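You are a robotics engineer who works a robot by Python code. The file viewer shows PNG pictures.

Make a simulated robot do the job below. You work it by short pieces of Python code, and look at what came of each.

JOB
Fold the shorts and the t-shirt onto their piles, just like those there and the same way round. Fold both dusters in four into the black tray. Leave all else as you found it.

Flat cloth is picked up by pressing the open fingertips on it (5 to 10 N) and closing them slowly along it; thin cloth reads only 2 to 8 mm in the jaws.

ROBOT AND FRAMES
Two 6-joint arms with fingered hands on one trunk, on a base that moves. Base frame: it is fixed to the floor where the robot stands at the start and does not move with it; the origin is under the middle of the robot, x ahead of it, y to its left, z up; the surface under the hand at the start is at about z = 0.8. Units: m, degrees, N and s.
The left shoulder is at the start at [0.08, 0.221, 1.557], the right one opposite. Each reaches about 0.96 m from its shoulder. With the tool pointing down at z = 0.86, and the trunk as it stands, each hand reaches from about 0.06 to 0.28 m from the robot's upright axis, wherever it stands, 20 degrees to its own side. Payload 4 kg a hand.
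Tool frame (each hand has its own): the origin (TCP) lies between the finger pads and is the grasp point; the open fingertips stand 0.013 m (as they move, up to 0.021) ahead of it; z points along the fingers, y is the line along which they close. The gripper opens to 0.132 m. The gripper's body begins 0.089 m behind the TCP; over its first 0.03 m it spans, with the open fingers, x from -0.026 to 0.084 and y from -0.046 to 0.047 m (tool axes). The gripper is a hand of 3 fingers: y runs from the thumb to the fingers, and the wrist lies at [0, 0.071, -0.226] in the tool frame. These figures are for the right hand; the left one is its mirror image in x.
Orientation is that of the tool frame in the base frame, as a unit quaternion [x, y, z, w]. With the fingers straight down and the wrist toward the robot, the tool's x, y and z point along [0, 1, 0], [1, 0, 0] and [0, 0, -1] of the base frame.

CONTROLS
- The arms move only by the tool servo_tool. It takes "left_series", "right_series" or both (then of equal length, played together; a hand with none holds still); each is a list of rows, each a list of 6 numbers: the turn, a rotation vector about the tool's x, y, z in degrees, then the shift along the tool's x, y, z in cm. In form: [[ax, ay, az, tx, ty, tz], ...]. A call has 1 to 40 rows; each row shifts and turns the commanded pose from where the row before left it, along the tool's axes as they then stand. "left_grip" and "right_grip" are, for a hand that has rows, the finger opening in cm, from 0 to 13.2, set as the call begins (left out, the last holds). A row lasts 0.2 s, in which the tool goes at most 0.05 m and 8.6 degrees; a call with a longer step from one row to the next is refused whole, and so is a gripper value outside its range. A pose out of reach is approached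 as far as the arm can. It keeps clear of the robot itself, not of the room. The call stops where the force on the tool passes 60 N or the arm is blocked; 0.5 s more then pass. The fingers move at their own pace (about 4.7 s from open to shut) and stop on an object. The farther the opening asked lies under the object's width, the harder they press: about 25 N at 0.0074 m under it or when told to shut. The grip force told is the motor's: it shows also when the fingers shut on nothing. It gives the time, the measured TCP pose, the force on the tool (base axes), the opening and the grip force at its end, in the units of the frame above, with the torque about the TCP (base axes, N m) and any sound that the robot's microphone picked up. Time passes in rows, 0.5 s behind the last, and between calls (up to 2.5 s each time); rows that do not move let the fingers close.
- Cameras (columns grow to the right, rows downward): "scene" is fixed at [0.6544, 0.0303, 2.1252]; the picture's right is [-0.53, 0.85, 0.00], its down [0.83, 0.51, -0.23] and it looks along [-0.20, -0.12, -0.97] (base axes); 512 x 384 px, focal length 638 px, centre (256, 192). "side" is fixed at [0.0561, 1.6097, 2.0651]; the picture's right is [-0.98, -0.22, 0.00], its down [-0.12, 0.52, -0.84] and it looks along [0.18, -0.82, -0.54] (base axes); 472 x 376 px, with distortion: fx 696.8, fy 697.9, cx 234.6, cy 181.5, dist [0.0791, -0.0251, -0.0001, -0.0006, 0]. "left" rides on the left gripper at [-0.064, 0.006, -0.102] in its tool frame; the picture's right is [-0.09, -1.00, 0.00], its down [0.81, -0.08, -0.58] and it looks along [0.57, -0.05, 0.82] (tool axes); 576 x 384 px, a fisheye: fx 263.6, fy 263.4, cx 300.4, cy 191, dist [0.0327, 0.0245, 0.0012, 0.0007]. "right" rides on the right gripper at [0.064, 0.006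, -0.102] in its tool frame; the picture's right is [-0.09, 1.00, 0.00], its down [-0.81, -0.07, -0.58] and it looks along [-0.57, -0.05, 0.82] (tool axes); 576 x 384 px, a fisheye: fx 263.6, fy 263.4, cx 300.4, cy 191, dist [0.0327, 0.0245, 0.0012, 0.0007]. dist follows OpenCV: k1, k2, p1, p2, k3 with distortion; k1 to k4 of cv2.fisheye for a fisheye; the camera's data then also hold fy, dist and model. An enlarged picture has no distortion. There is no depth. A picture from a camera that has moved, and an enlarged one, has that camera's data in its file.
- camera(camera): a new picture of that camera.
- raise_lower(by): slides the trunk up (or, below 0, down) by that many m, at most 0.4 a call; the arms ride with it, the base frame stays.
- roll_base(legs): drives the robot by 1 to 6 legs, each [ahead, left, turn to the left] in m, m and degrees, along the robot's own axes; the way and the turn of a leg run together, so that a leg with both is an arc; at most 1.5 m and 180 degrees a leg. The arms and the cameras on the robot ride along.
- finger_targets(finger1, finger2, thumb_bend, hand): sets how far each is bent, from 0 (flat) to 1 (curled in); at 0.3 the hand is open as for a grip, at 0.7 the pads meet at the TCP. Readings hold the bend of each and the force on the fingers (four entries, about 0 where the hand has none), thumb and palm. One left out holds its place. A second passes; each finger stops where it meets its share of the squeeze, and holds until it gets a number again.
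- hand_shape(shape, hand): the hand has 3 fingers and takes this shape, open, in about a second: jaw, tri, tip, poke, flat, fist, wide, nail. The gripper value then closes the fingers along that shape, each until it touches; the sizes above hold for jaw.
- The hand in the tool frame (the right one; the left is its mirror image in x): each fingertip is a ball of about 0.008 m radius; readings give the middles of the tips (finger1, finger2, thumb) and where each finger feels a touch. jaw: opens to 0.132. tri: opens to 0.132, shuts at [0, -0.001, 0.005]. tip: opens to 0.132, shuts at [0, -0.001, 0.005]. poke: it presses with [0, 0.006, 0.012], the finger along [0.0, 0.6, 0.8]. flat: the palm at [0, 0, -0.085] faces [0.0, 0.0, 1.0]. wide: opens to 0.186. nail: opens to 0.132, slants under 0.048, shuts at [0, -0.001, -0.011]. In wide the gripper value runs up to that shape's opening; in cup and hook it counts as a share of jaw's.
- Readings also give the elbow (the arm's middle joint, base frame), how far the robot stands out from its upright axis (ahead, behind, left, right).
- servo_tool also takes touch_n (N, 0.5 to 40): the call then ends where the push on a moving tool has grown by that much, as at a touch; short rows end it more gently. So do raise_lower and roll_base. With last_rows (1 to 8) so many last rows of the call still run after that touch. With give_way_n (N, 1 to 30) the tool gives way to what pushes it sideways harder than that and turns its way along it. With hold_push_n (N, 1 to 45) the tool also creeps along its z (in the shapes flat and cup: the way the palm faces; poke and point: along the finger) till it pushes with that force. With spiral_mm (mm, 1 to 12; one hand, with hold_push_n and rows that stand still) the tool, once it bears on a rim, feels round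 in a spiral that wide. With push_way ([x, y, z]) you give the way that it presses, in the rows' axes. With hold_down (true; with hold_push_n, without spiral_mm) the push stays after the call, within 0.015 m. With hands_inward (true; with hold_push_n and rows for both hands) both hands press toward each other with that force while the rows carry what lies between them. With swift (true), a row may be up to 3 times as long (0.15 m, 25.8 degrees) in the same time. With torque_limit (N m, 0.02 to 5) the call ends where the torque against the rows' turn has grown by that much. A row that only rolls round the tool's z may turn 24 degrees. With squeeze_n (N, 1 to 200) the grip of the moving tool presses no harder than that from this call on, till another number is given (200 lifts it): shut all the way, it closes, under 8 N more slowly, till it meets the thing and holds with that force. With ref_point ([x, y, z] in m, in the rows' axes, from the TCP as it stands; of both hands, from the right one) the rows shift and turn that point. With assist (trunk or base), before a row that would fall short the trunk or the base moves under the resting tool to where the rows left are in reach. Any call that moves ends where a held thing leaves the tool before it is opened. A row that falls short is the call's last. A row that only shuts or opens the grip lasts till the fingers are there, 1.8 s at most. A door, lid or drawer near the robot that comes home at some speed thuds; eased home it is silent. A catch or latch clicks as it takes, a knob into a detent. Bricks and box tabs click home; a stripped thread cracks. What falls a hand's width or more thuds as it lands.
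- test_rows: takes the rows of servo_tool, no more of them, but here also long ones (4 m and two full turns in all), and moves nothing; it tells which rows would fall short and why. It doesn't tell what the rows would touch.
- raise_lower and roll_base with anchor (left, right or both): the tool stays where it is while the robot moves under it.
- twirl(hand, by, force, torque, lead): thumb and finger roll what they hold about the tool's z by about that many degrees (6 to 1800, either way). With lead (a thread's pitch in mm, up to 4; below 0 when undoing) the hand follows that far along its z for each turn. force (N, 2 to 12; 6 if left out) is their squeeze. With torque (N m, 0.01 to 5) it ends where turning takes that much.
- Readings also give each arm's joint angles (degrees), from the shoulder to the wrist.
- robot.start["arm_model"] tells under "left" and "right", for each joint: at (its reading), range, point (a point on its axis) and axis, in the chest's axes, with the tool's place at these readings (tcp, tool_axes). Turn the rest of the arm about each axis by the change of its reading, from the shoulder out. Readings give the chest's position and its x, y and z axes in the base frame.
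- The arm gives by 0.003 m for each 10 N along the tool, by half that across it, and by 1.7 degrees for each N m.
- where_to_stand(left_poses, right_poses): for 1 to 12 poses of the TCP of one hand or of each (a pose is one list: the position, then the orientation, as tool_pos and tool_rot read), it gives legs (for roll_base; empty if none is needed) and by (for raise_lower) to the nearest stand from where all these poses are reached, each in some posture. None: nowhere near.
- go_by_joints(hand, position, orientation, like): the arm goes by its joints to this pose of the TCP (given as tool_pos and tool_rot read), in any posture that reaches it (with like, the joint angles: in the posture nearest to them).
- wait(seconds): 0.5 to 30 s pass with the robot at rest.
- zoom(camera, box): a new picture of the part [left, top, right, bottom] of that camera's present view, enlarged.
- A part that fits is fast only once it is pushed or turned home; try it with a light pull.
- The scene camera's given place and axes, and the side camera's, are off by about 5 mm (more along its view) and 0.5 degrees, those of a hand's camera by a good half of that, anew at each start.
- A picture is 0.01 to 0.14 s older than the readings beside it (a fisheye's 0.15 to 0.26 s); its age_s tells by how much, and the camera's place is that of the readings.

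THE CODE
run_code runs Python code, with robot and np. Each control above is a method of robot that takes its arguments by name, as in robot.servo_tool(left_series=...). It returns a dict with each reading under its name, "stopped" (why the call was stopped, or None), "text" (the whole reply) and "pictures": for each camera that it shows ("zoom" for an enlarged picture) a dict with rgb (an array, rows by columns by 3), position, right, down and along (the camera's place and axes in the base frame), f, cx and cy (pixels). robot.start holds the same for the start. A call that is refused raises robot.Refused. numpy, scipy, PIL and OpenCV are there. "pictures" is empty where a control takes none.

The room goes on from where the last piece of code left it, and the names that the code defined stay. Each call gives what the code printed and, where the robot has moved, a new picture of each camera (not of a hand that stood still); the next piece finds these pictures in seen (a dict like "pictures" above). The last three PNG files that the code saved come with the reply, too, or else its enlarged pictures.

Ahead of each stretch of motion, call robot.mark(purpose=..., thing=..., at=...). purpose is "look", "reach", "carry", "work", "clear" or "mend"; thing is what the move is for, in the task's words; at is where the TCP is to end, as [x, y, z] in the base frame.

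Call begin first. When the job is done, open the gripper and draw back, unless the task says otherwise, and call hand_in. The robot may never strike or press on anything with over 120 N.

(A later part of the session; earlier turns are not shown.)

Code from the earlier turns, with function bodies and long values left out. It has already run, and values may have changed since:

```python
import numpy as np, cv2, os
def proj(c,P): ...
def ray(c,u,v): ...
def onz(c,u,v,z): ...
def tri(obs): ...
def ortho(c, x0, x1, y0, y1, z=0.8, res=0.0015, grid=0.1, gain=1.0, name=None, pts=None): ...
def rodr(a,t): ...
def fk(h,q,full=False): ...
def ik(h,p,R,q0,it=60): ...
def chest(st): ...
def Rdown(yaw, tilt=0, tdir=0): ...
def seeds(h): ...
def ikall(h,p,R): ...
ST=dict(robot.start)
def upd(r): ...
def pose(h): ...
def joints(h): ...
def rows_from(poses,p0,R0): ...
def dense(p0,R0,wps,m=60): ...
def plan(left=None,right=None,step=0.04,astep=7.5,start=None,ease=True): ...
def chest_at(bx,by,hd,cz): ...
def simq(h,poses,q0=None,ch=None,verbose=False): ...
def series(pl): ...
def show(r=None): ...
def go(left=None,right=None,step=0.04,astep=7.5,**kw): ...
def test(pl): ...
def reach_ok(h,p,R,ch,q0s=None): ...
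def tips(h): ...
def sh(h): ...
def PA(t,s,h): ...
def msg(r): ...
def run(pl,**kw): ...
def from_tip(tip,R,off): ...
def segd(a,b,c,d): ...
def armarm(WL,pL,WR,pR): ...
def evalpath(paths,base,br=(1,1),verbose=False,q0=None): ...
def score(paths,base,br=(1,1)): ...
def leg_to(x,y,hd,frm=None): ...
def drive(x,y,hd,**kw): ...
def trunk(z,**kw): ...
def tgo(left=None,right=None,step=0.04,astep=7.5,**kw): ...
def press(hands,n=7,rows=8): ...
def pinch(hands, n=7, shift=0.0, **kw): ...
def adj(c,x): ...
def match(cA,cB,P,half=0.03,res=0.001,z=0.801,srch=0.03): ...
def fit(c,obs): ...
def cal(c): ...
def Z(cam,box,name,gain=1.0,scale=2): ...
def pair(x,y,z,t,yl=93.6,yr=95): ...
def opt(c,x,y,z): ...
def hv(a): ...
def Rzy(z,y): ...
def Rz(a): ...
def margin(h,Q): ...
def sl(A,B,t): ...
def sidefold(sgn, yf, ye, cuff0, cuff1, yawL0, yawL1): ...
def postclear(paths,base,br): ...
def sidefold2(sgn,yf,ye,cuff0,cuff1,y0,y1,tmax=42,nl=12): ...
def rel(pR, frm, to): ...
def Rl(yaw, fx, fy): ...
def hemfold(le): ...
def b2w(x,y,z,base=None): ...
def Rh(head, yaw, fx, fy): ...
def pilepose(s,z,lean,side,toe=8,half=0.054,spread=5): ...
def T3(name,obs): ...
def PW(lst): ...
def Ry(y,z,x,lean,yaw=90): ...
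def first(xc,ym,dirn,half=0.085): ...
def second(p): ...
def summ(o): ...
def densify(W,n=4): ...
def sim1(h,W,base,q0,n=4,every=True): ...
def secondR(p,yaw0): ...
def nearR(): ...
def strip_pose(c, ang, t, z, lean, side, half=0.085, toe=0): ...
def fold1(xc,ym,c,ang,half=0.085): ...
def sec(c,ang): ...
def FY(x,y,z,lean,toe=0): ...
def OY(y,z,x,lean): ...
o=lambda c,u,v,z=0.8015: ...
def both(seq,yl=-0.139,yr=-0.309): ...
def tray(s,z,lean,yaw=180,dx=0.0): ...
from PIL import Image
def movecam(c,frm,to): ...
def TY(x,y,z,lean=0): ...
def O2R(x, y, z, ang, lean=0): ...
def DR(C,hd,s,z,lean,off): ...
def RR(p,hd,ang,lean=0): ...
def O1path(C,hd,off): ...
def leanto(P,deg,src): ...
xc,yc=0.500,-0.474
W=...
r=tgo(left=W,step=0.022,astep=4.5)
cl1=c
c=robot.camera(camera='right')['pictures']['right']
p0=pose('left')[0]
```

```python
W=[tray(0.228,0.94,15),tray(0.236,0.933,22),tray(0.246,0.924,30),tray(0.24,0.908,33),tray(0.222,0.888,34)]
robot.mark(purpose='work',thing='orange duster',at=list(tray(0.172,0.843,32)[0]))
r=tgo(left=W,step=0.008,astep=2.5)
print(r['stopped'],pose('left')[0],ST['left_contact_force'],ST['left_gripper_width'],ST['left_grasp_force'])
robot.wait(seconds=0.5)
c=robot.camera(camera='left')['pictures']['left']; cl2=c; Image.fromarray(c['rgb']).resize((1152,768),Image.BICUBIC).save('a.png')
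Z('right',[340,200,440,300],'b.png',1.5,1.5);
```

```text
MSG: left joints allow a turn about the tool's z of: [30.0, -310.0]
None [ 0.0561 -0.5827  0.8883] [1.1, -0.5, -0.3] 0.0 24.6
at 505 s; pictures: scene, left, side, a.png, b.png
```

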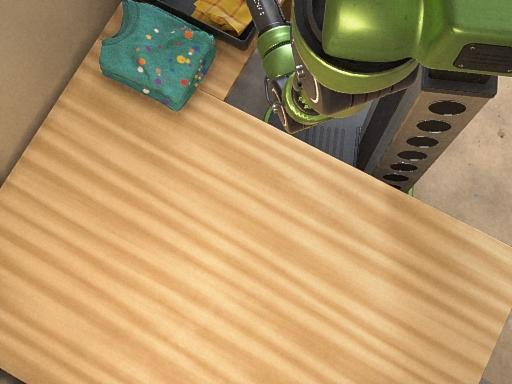

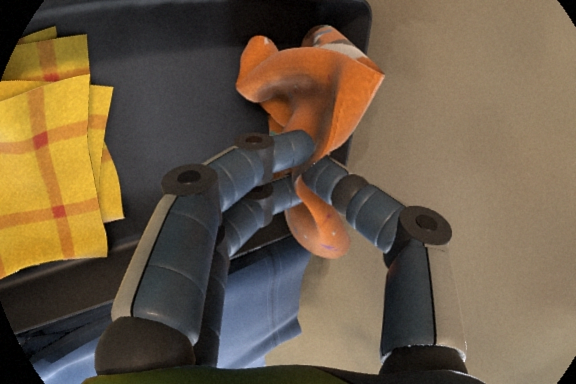

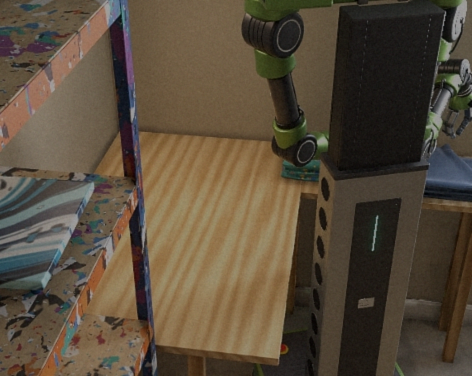

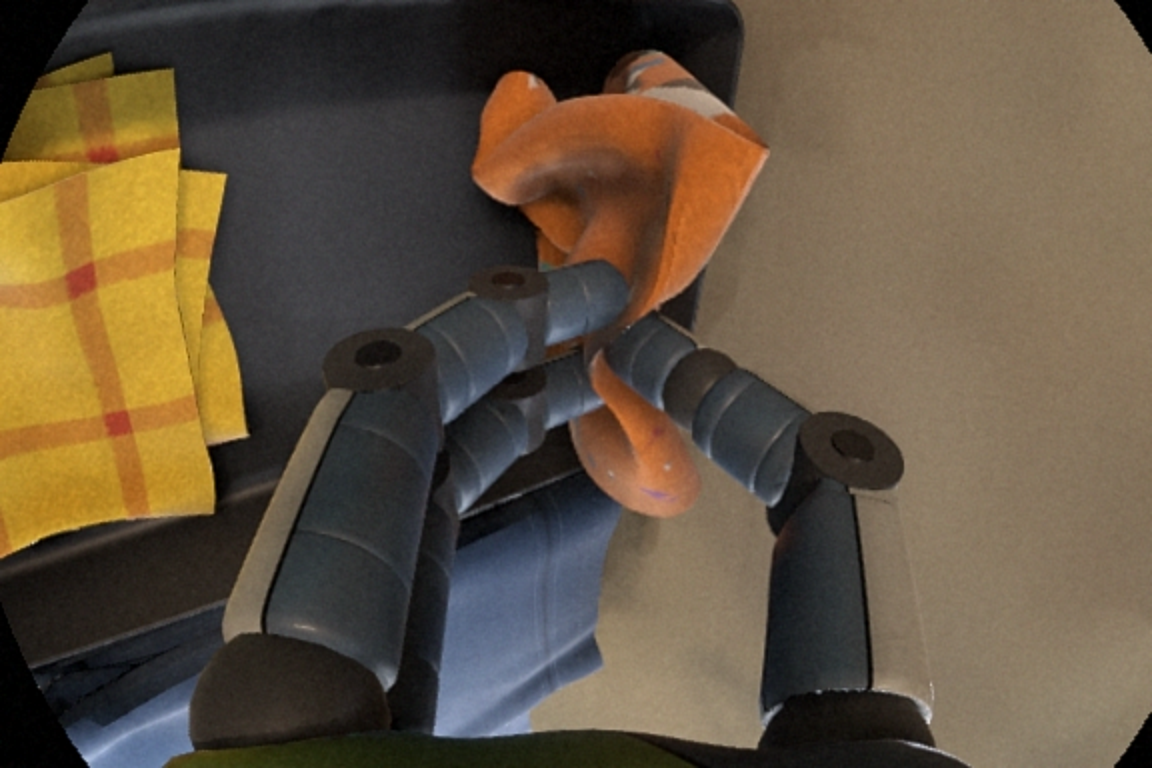

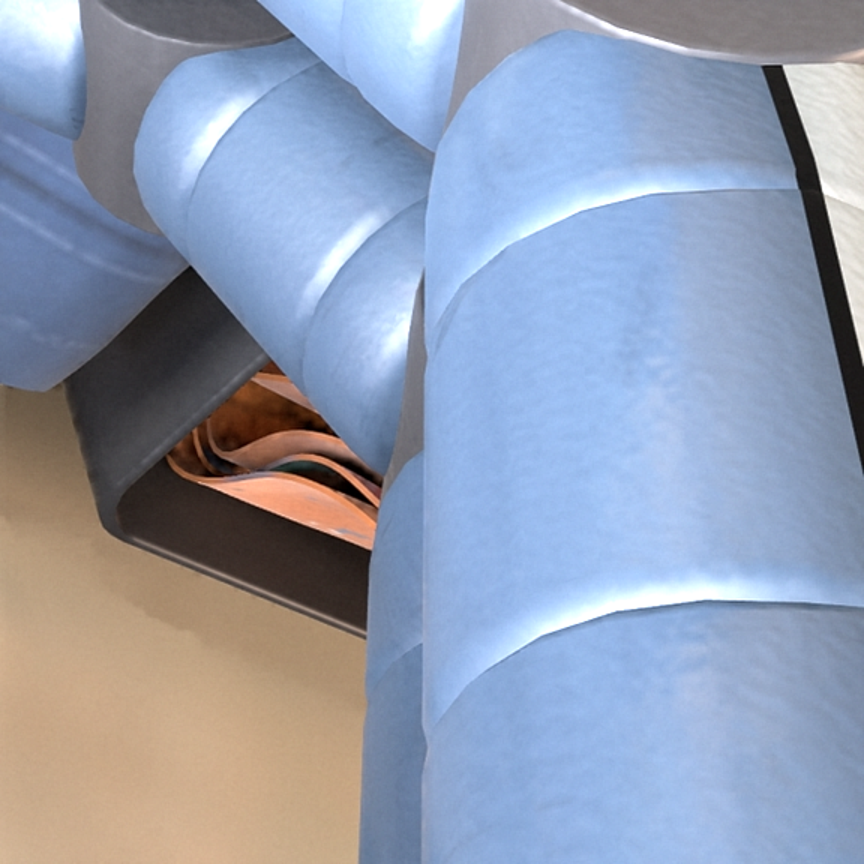

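```python
W=[tray(0.20,0.891,34),tray(0.175,0.889,34),tray(0.155,0.882,34)]
r=tgo(left=W,step=0.009,astep=2.5)
print(r['stopped'],pose('left')[0],ST['left_contact_force'],ST['left_gripper_width'],ST['left_grasp_force'])
robot.wait(seconds=0.5)
c=robot.camera(camera='left')['pictures']['left']; cl3=c; Image.fromarray(c['rgb']).resize((1152,768),Image.BICUBIC).save('a.png')
ortho(c,-0.06,0.16,-0.68,-0.42,z=0.81,res=0.0004,grid=0.02,gain=1.3,name='c.png');
```

```text
MSG: left joints allow a turn about the tool's z of: [30.0, -310.0]
None [ 0.0529 -0.5158  0.882 ] [1.1, -0.8, -0.4] 0.0 25.0
at 508 s; pictures: scene, left, side, a.png, c.png
```

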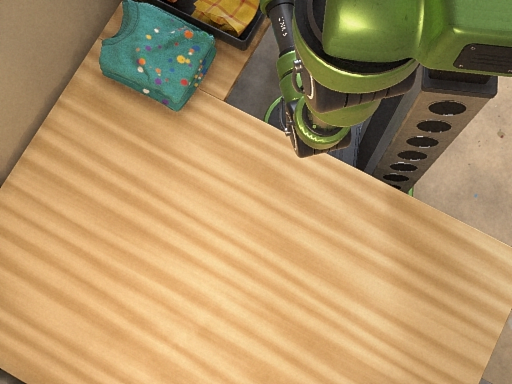

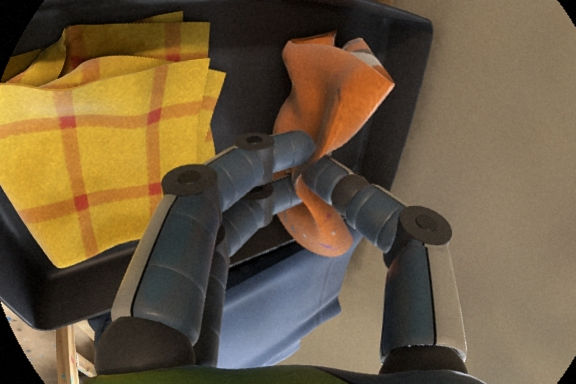

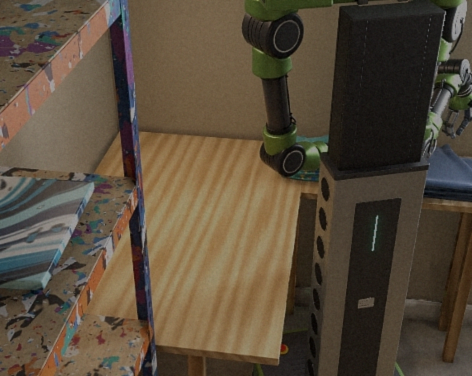

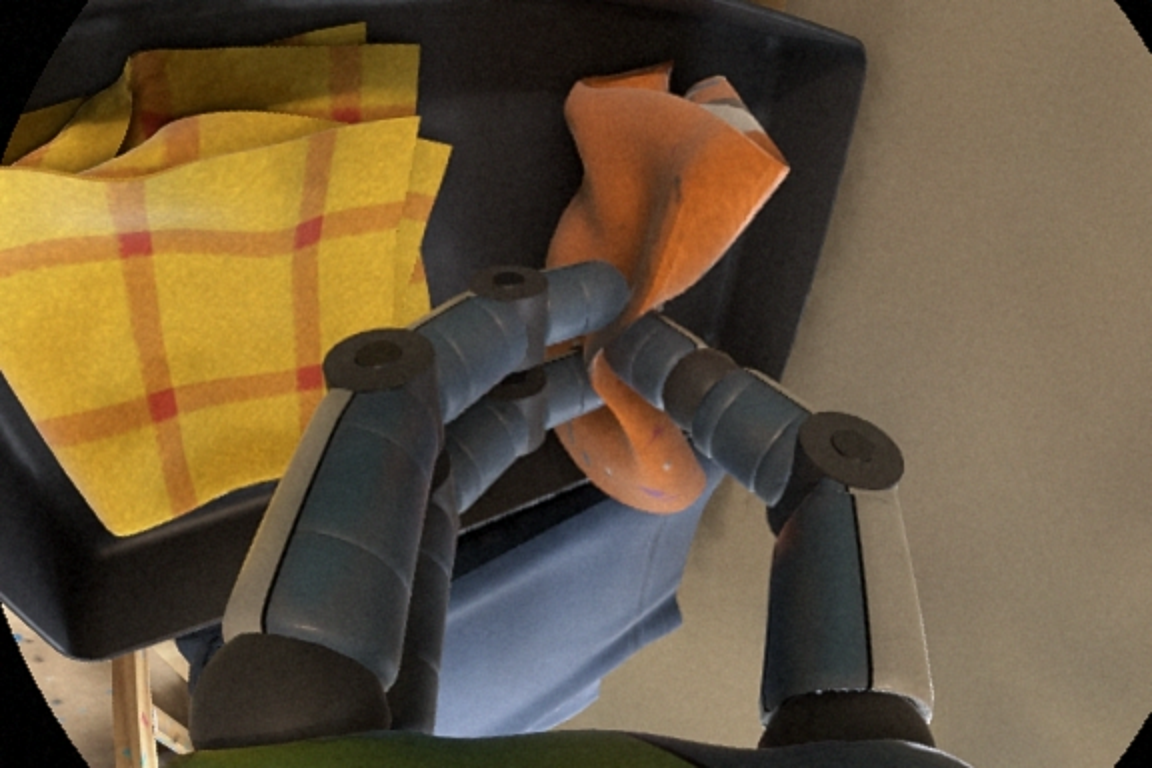

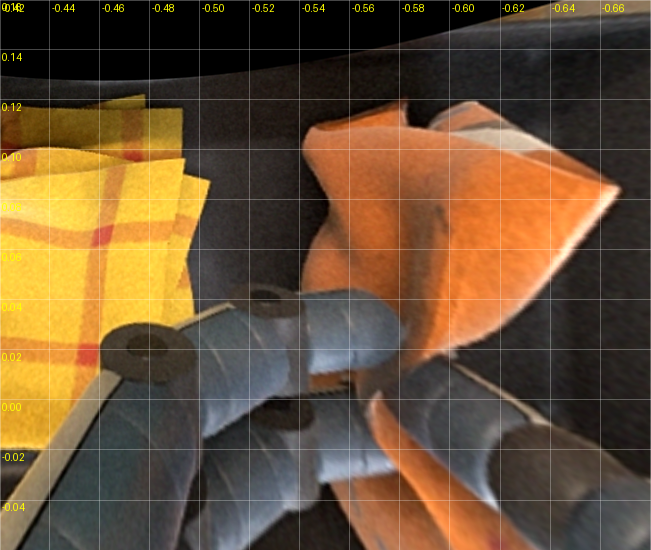

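```python
z1=Z('left',[270,15,410,120],'a.png',1.5,2.0); z2=Z('right',[330,190,480,300],'b.png',1.5,2.0); Z('scene',[120,0,240,50],'c.png',1.5,2.0);
```

```text
at 508 s; pictures: a.png, b.png, c.png
```

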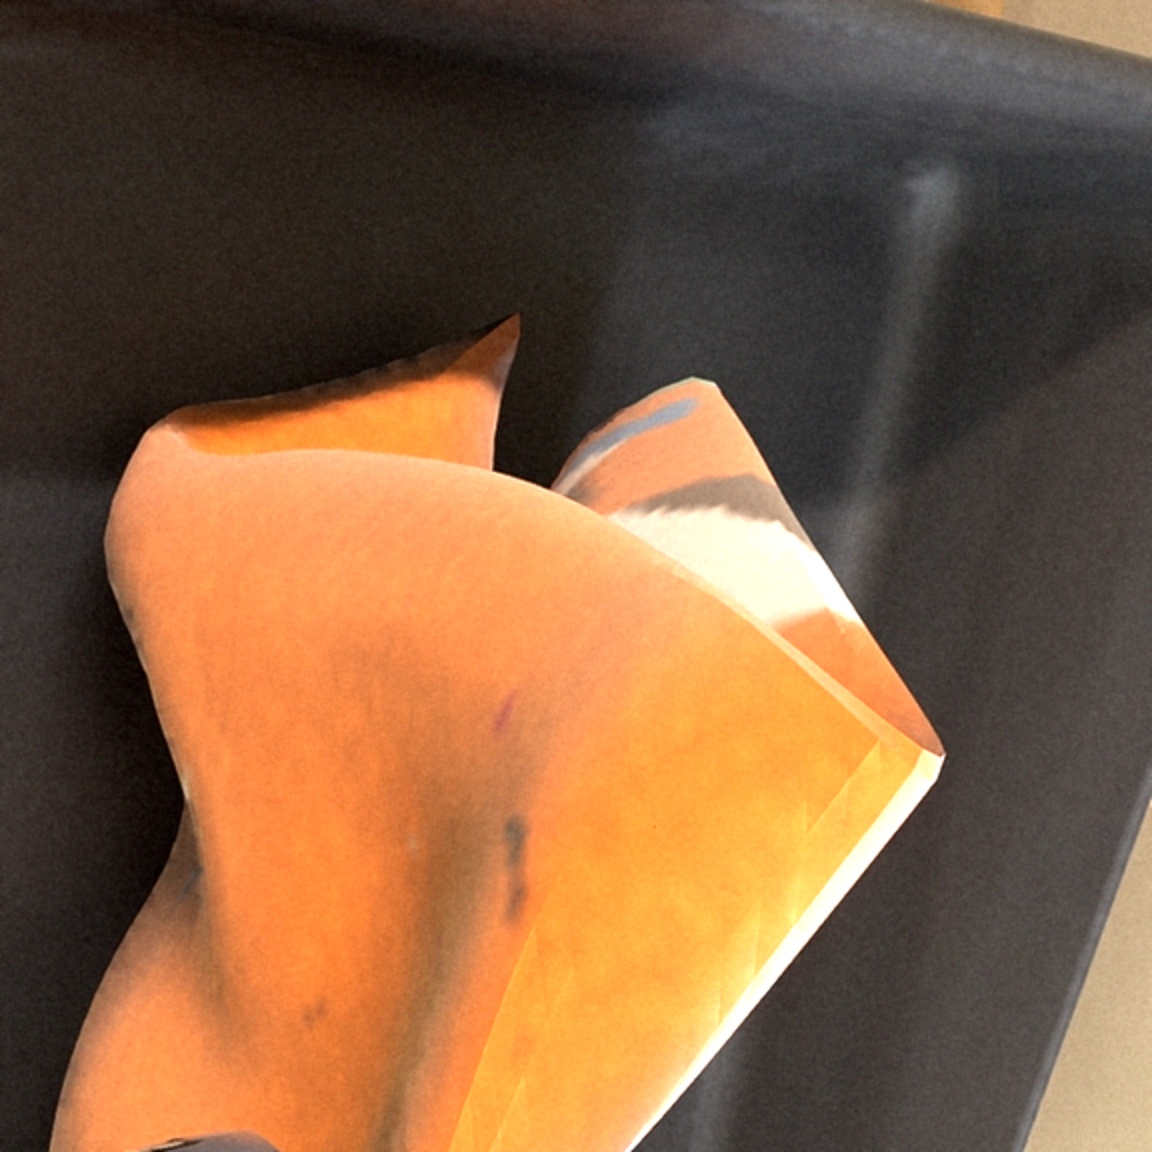

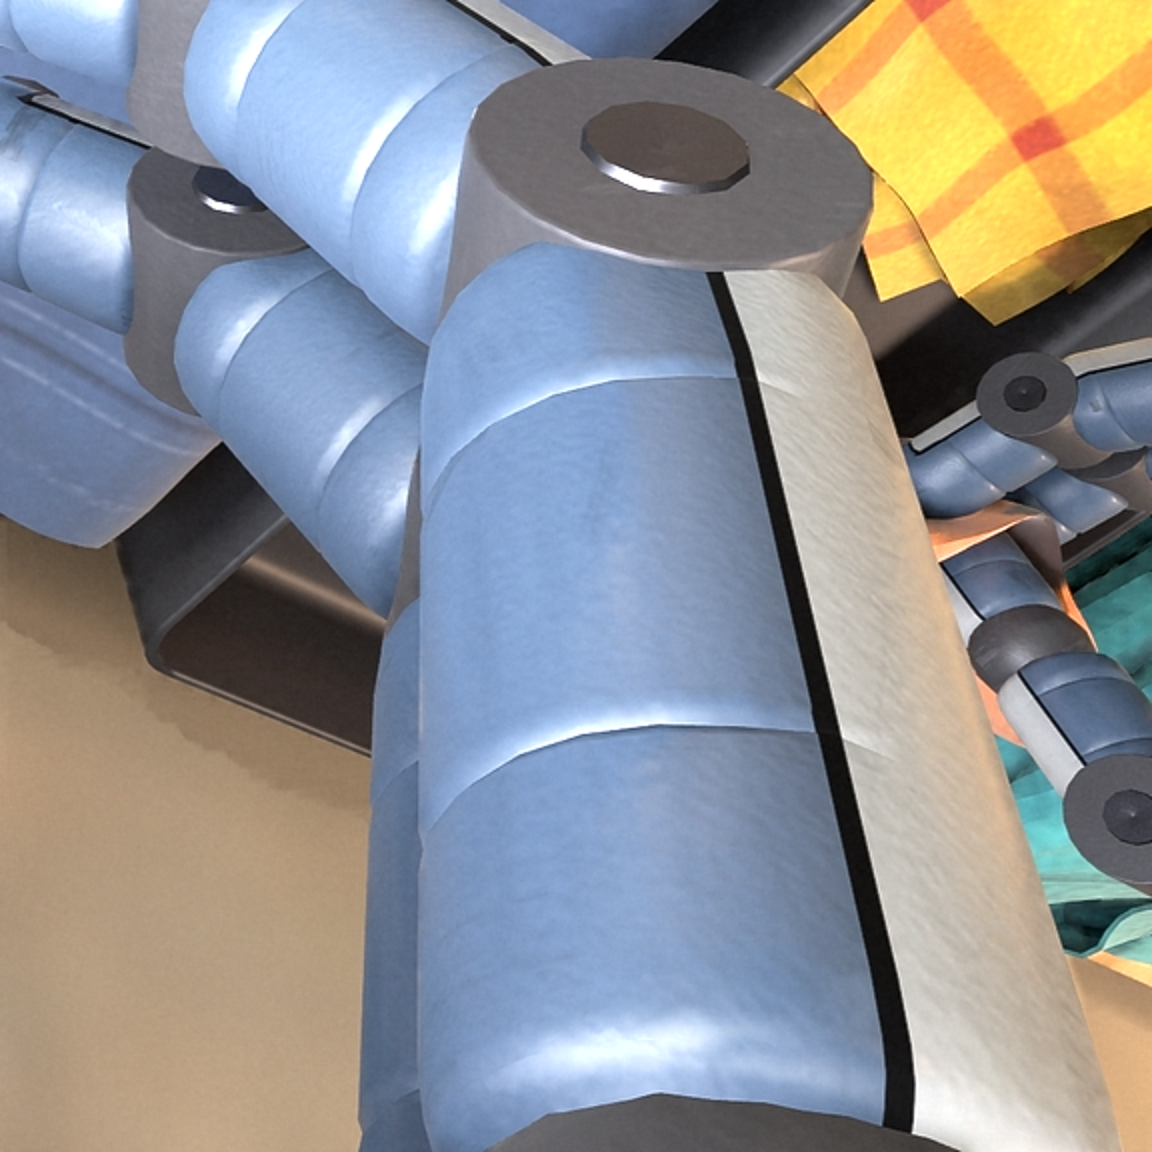

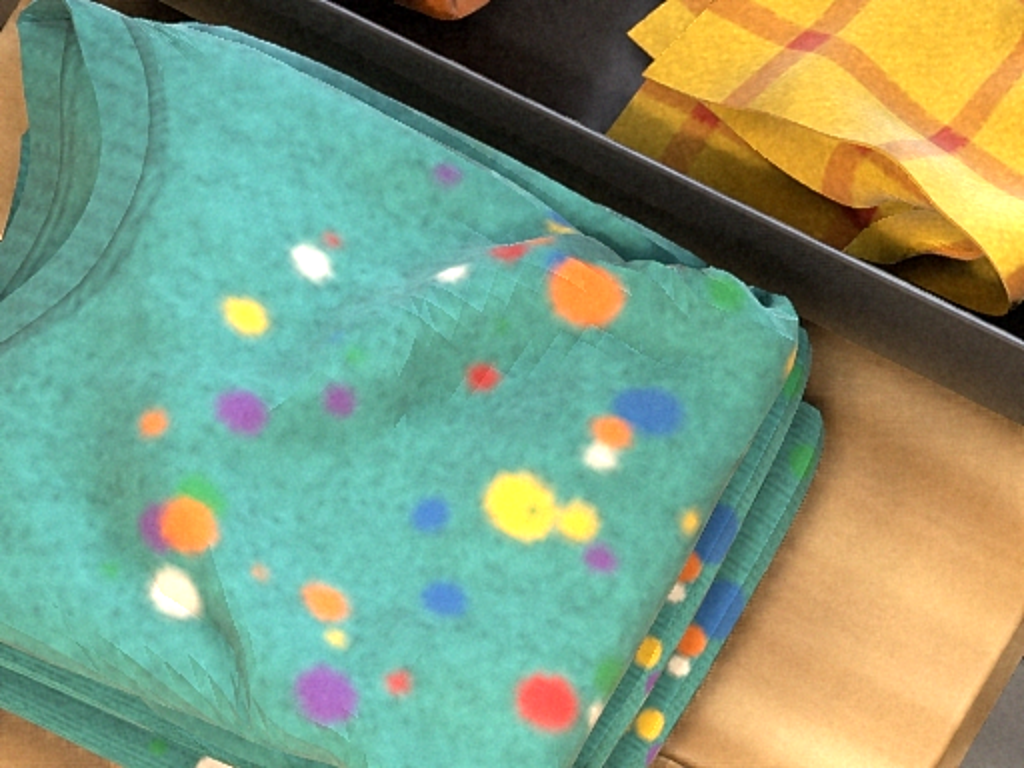

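```python
W=[tray(0.175,0.915,28),tray(0.205,0.945,20),tray(0.226,0.945,14)]
robot.mark(purpose='mend',thing='orange duster',at=list(W[-1][0]))
r=tgo(left=W,step=0.012,astep=3)
print(r['stopped'],pose('left')[0],ST['left_contact_force'],ST['left_gripper_width'],ST['left_grasp_force'])
robot.wait(seconds=0.5)
c=robot.camera(camera='left')['pictures']['left']; cl4=c; Image.fromarray(c['rgb']).resize((1152,768),Image.BICUBIC).save('a.png')
z2=Z('right',[340,230,400,300],'b.png',1.7,1.5); z1=Z('left',[225,10,405,150],'c.png',1.3,2);
p0=pose('left')[0]
```

```text
MSG: left joints allow a turn about the tool's z of: [20.0, -100.0]
None [ 0.057  -0.5865  0.9455] [1.1, 0.7, -0.6] 0.0 24.7
at 512 s; pictures: scene, left, side, a.png, b.png, c.png
```

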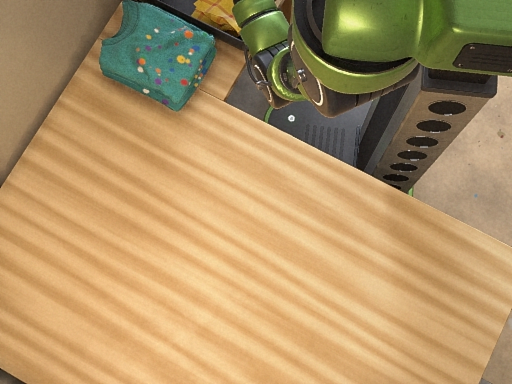

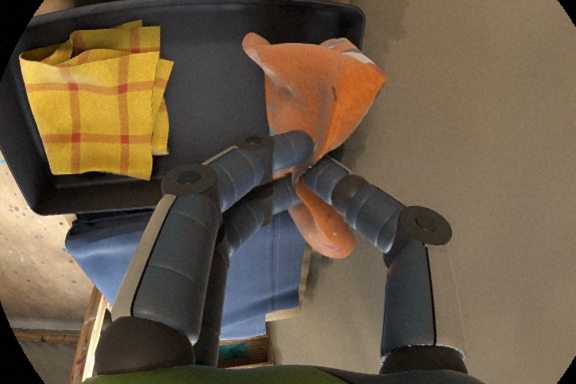

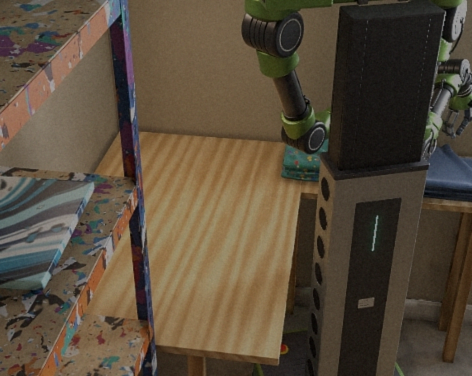

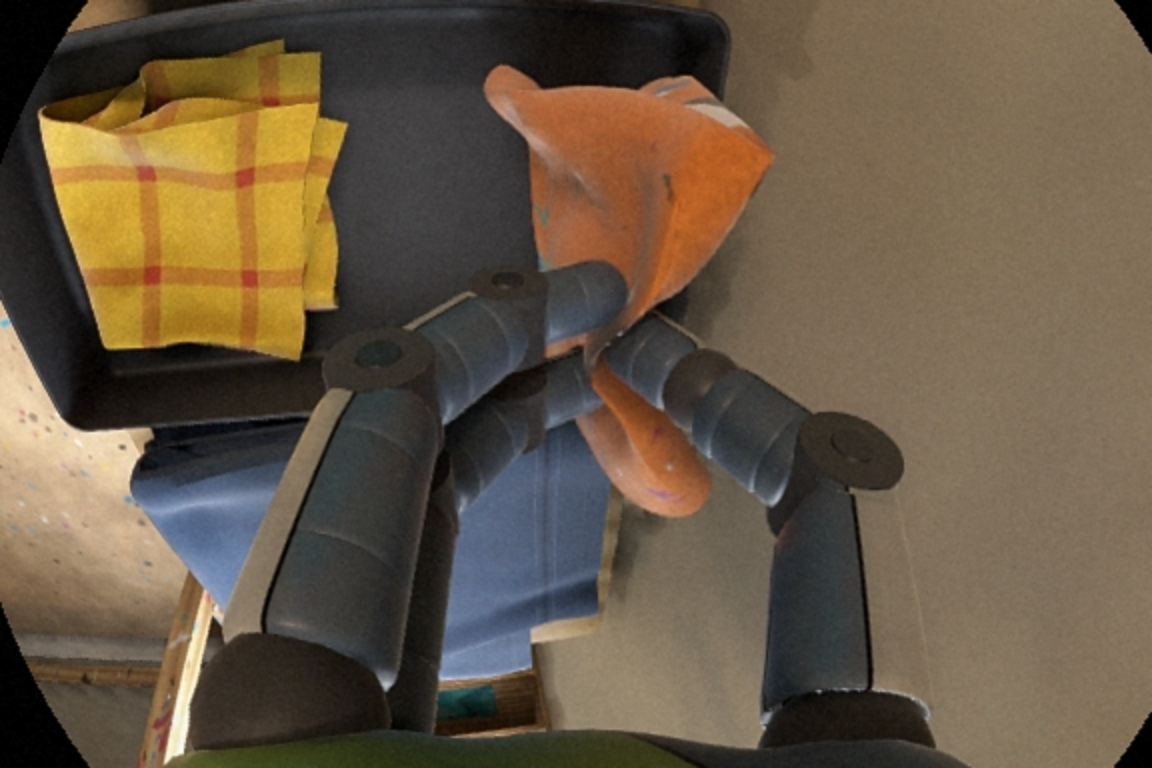

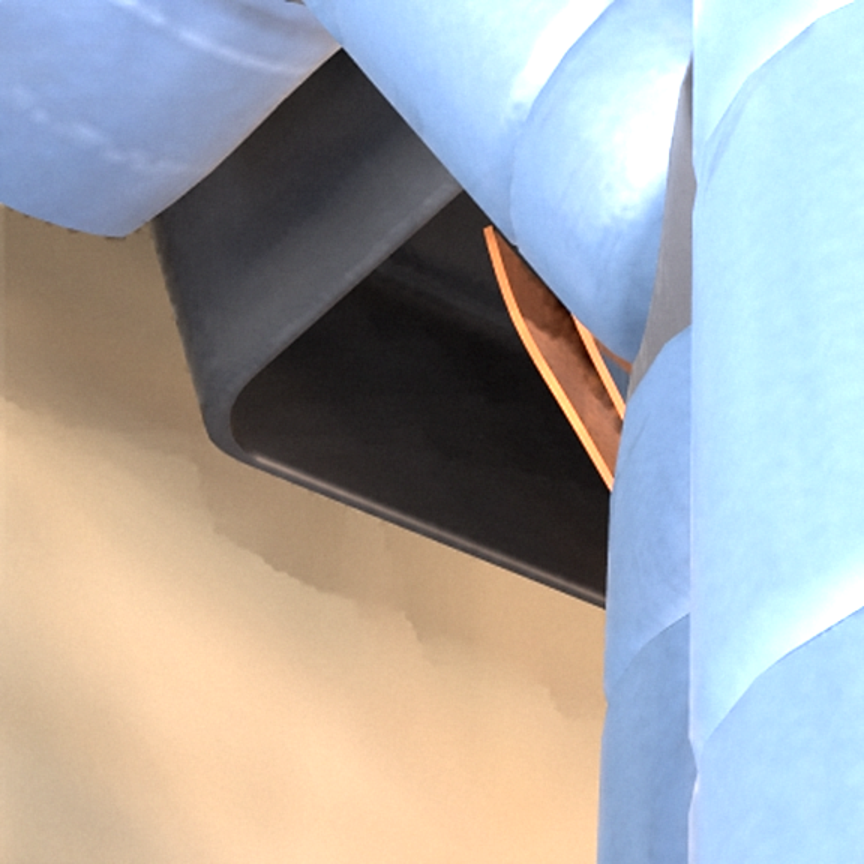

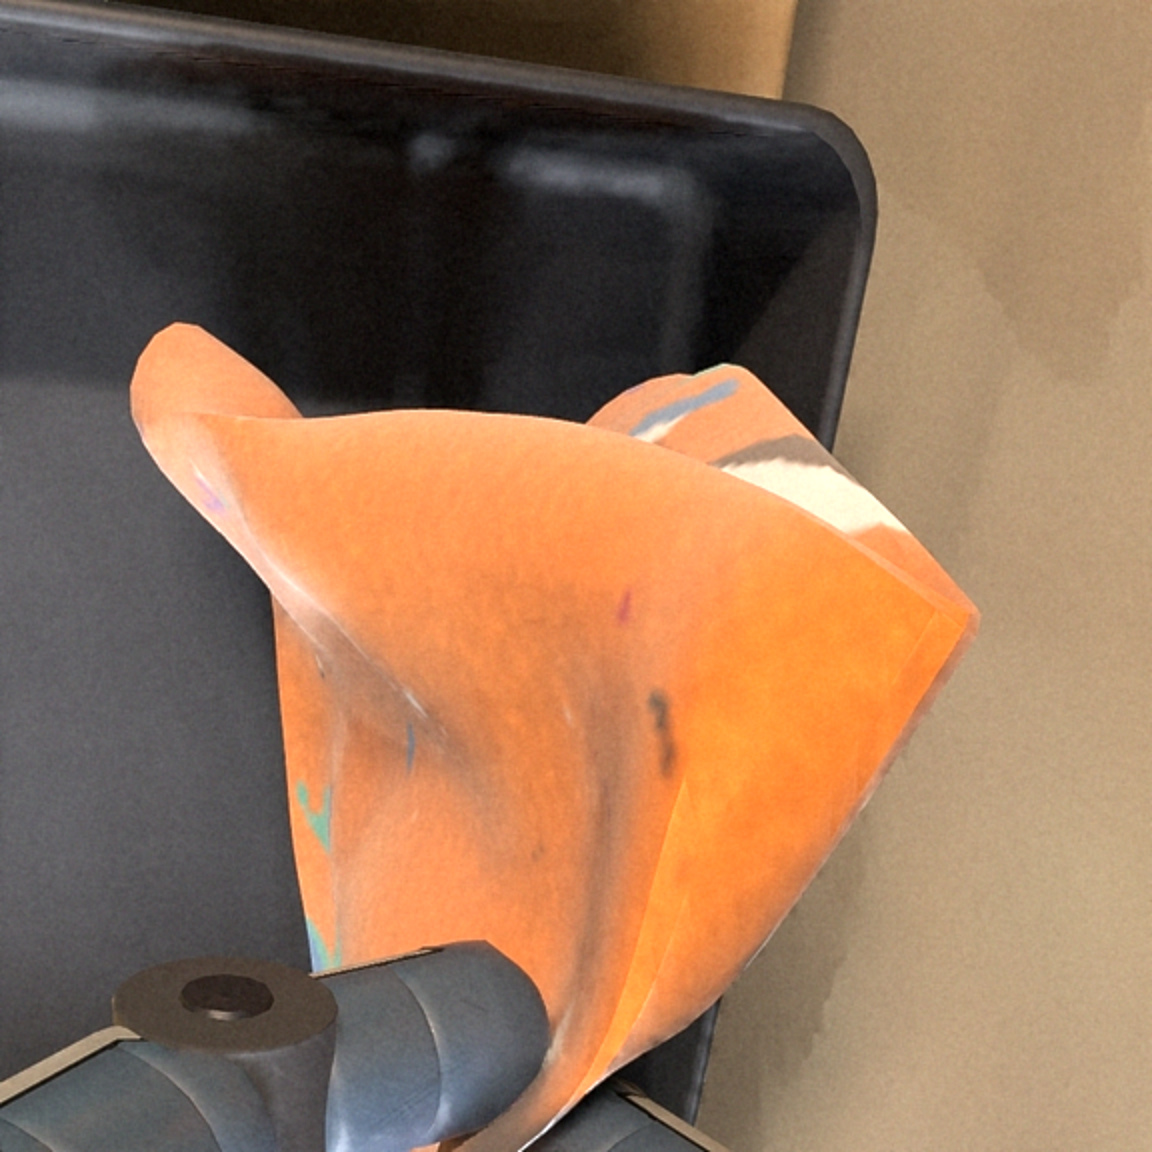

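```python
W=[tray(0.227,0.924,17),tray(0.21,0.915,22),tray(0.19,0.905,26),tray(0.17,0.894,30),tray(0.148,0.880,33)]
robot.mark(purpose='work',thing='orange duster',at=list(tray(0.125,0.85,30)[0]))
r=tgo(left=W,step=0.009,astep=2.5)
print(r['stopped'],pose('left')[0],ST['left_contact_force'],ST['left_gripper_width'],ST['left_grasp_force'])
robot.wait(seconds=0.5)
c=robot.camera(camera='left')['pictures']['left']; cl5=c; Image.fromarray(c['rgb']).resize((1152,768),Image.BICUBIC).save('a.png')
z1=Z('left',[270,15,410,120],'b.png',1.4,2.0)
ortho(c,-0.06,0.16,-0.68,-0.42,z=0.81,res=0.0004,grid=0.02,gain=1.3,name='c.png');
```

```text
MSG: left joints allow a turn about the tool's z of: [30.0, -310.0]
None [ 0.0538 -0.5082  0.8797] [1.2, -0.5, -0.5] 0.0 24.4
at 516 s; pictures: scene, left, side, a.png, b.png, c.png
```

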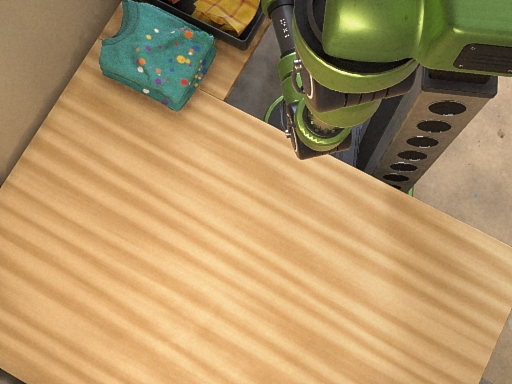

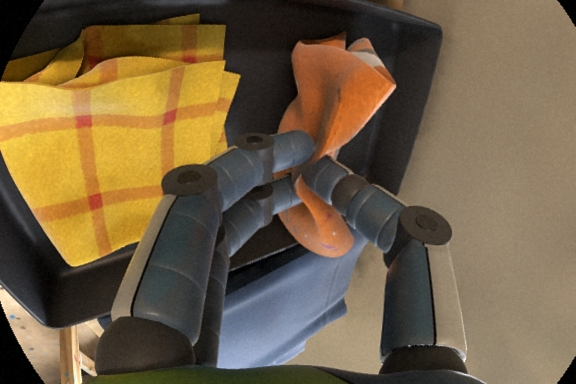

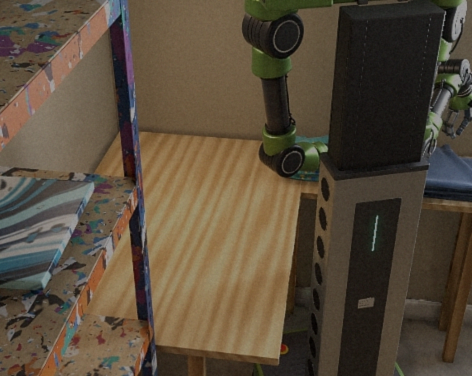

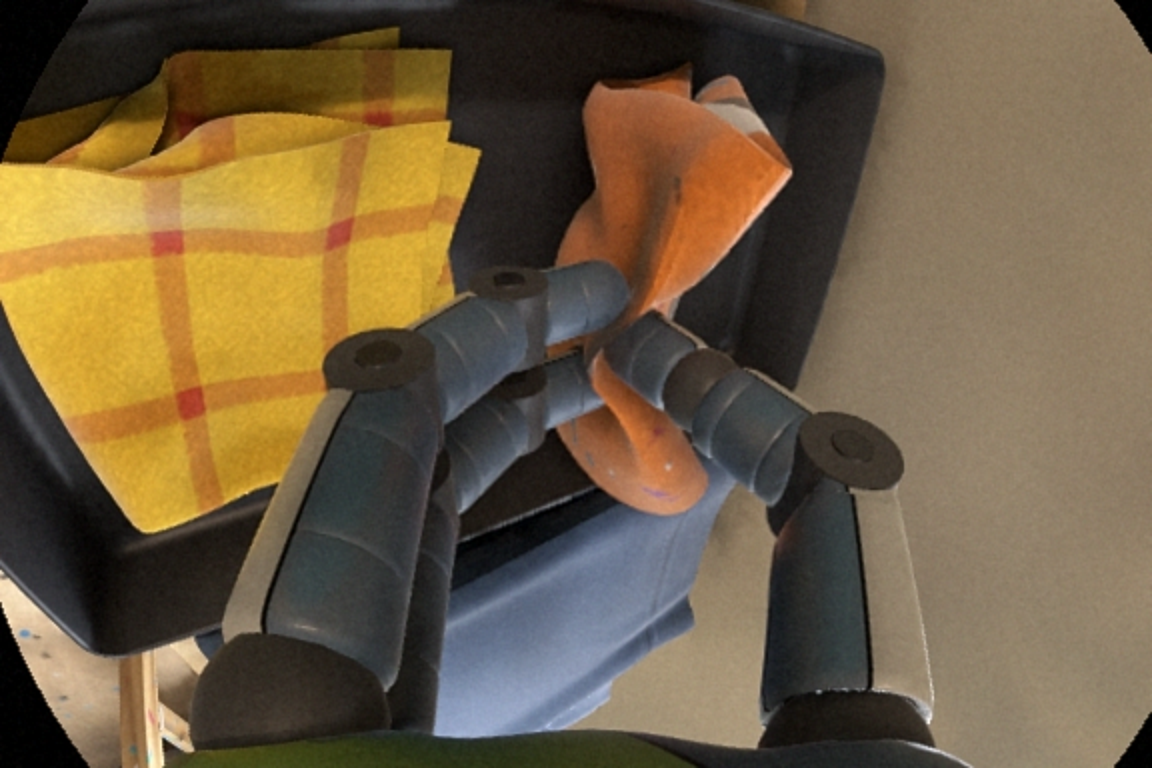

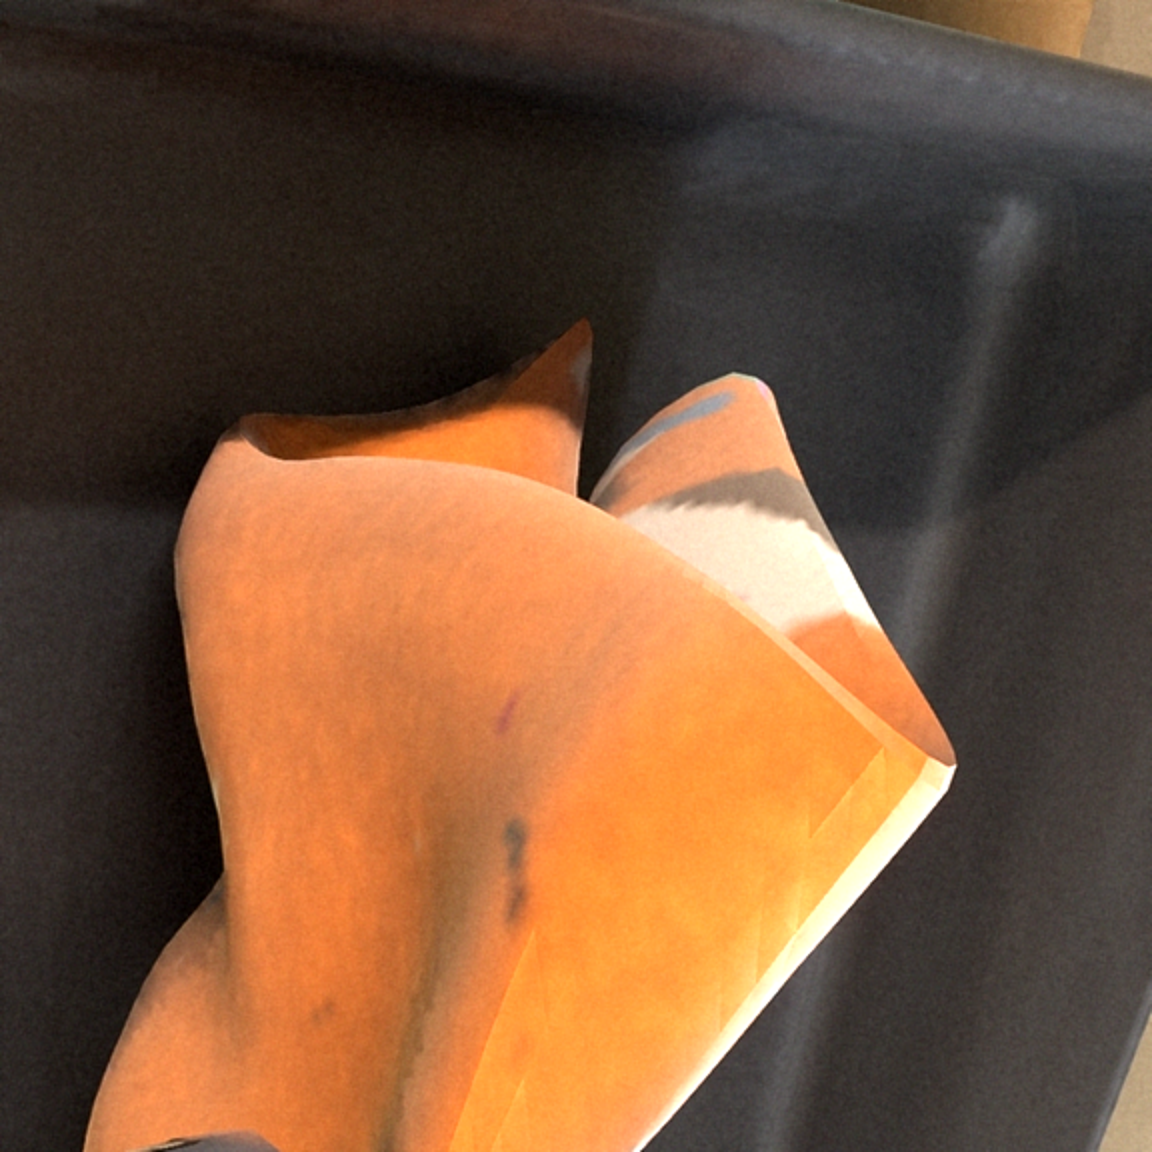

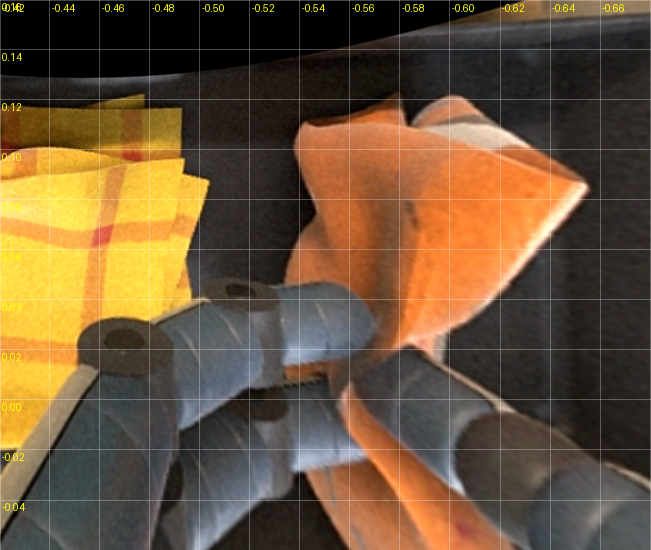

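```python
W=[tray(0.134,0.865,34),tray(0.121,0.848,34)]
r=tgo(left=W,step=0.008,astep=2.5)
print(r['stopped'],pose('left')[0],ST['left_contact_force'],ST['left_gripper_width'],ST['left_grasp_force'])
robot.wait(seconds=0.5)
c=robot.camera(camera='left')['pictures']['left']; cl6=c; Image.fromarray(c['rgb']).resize((1152,768),Image.BICUBIC).save('a.png')
z1=Z('left',[280,15,430,130],'b.png',1.4,2.0)
ortho(c,-0.06,0.16,-0.68,-0.42,z=0.81,res=0.0004,grid=0.02,gain=1.3,name='c.png');
```

```text
MSG: left joints allow a turn about the tool's z of: [40.0, -300.0]
None [ 0.0512 -0.4812  0.8477] [1.3, -0.2, -0.3] 0.0 24.9
at 518 s; pictures: scene, left, side, a.png, b.png, c.png
```

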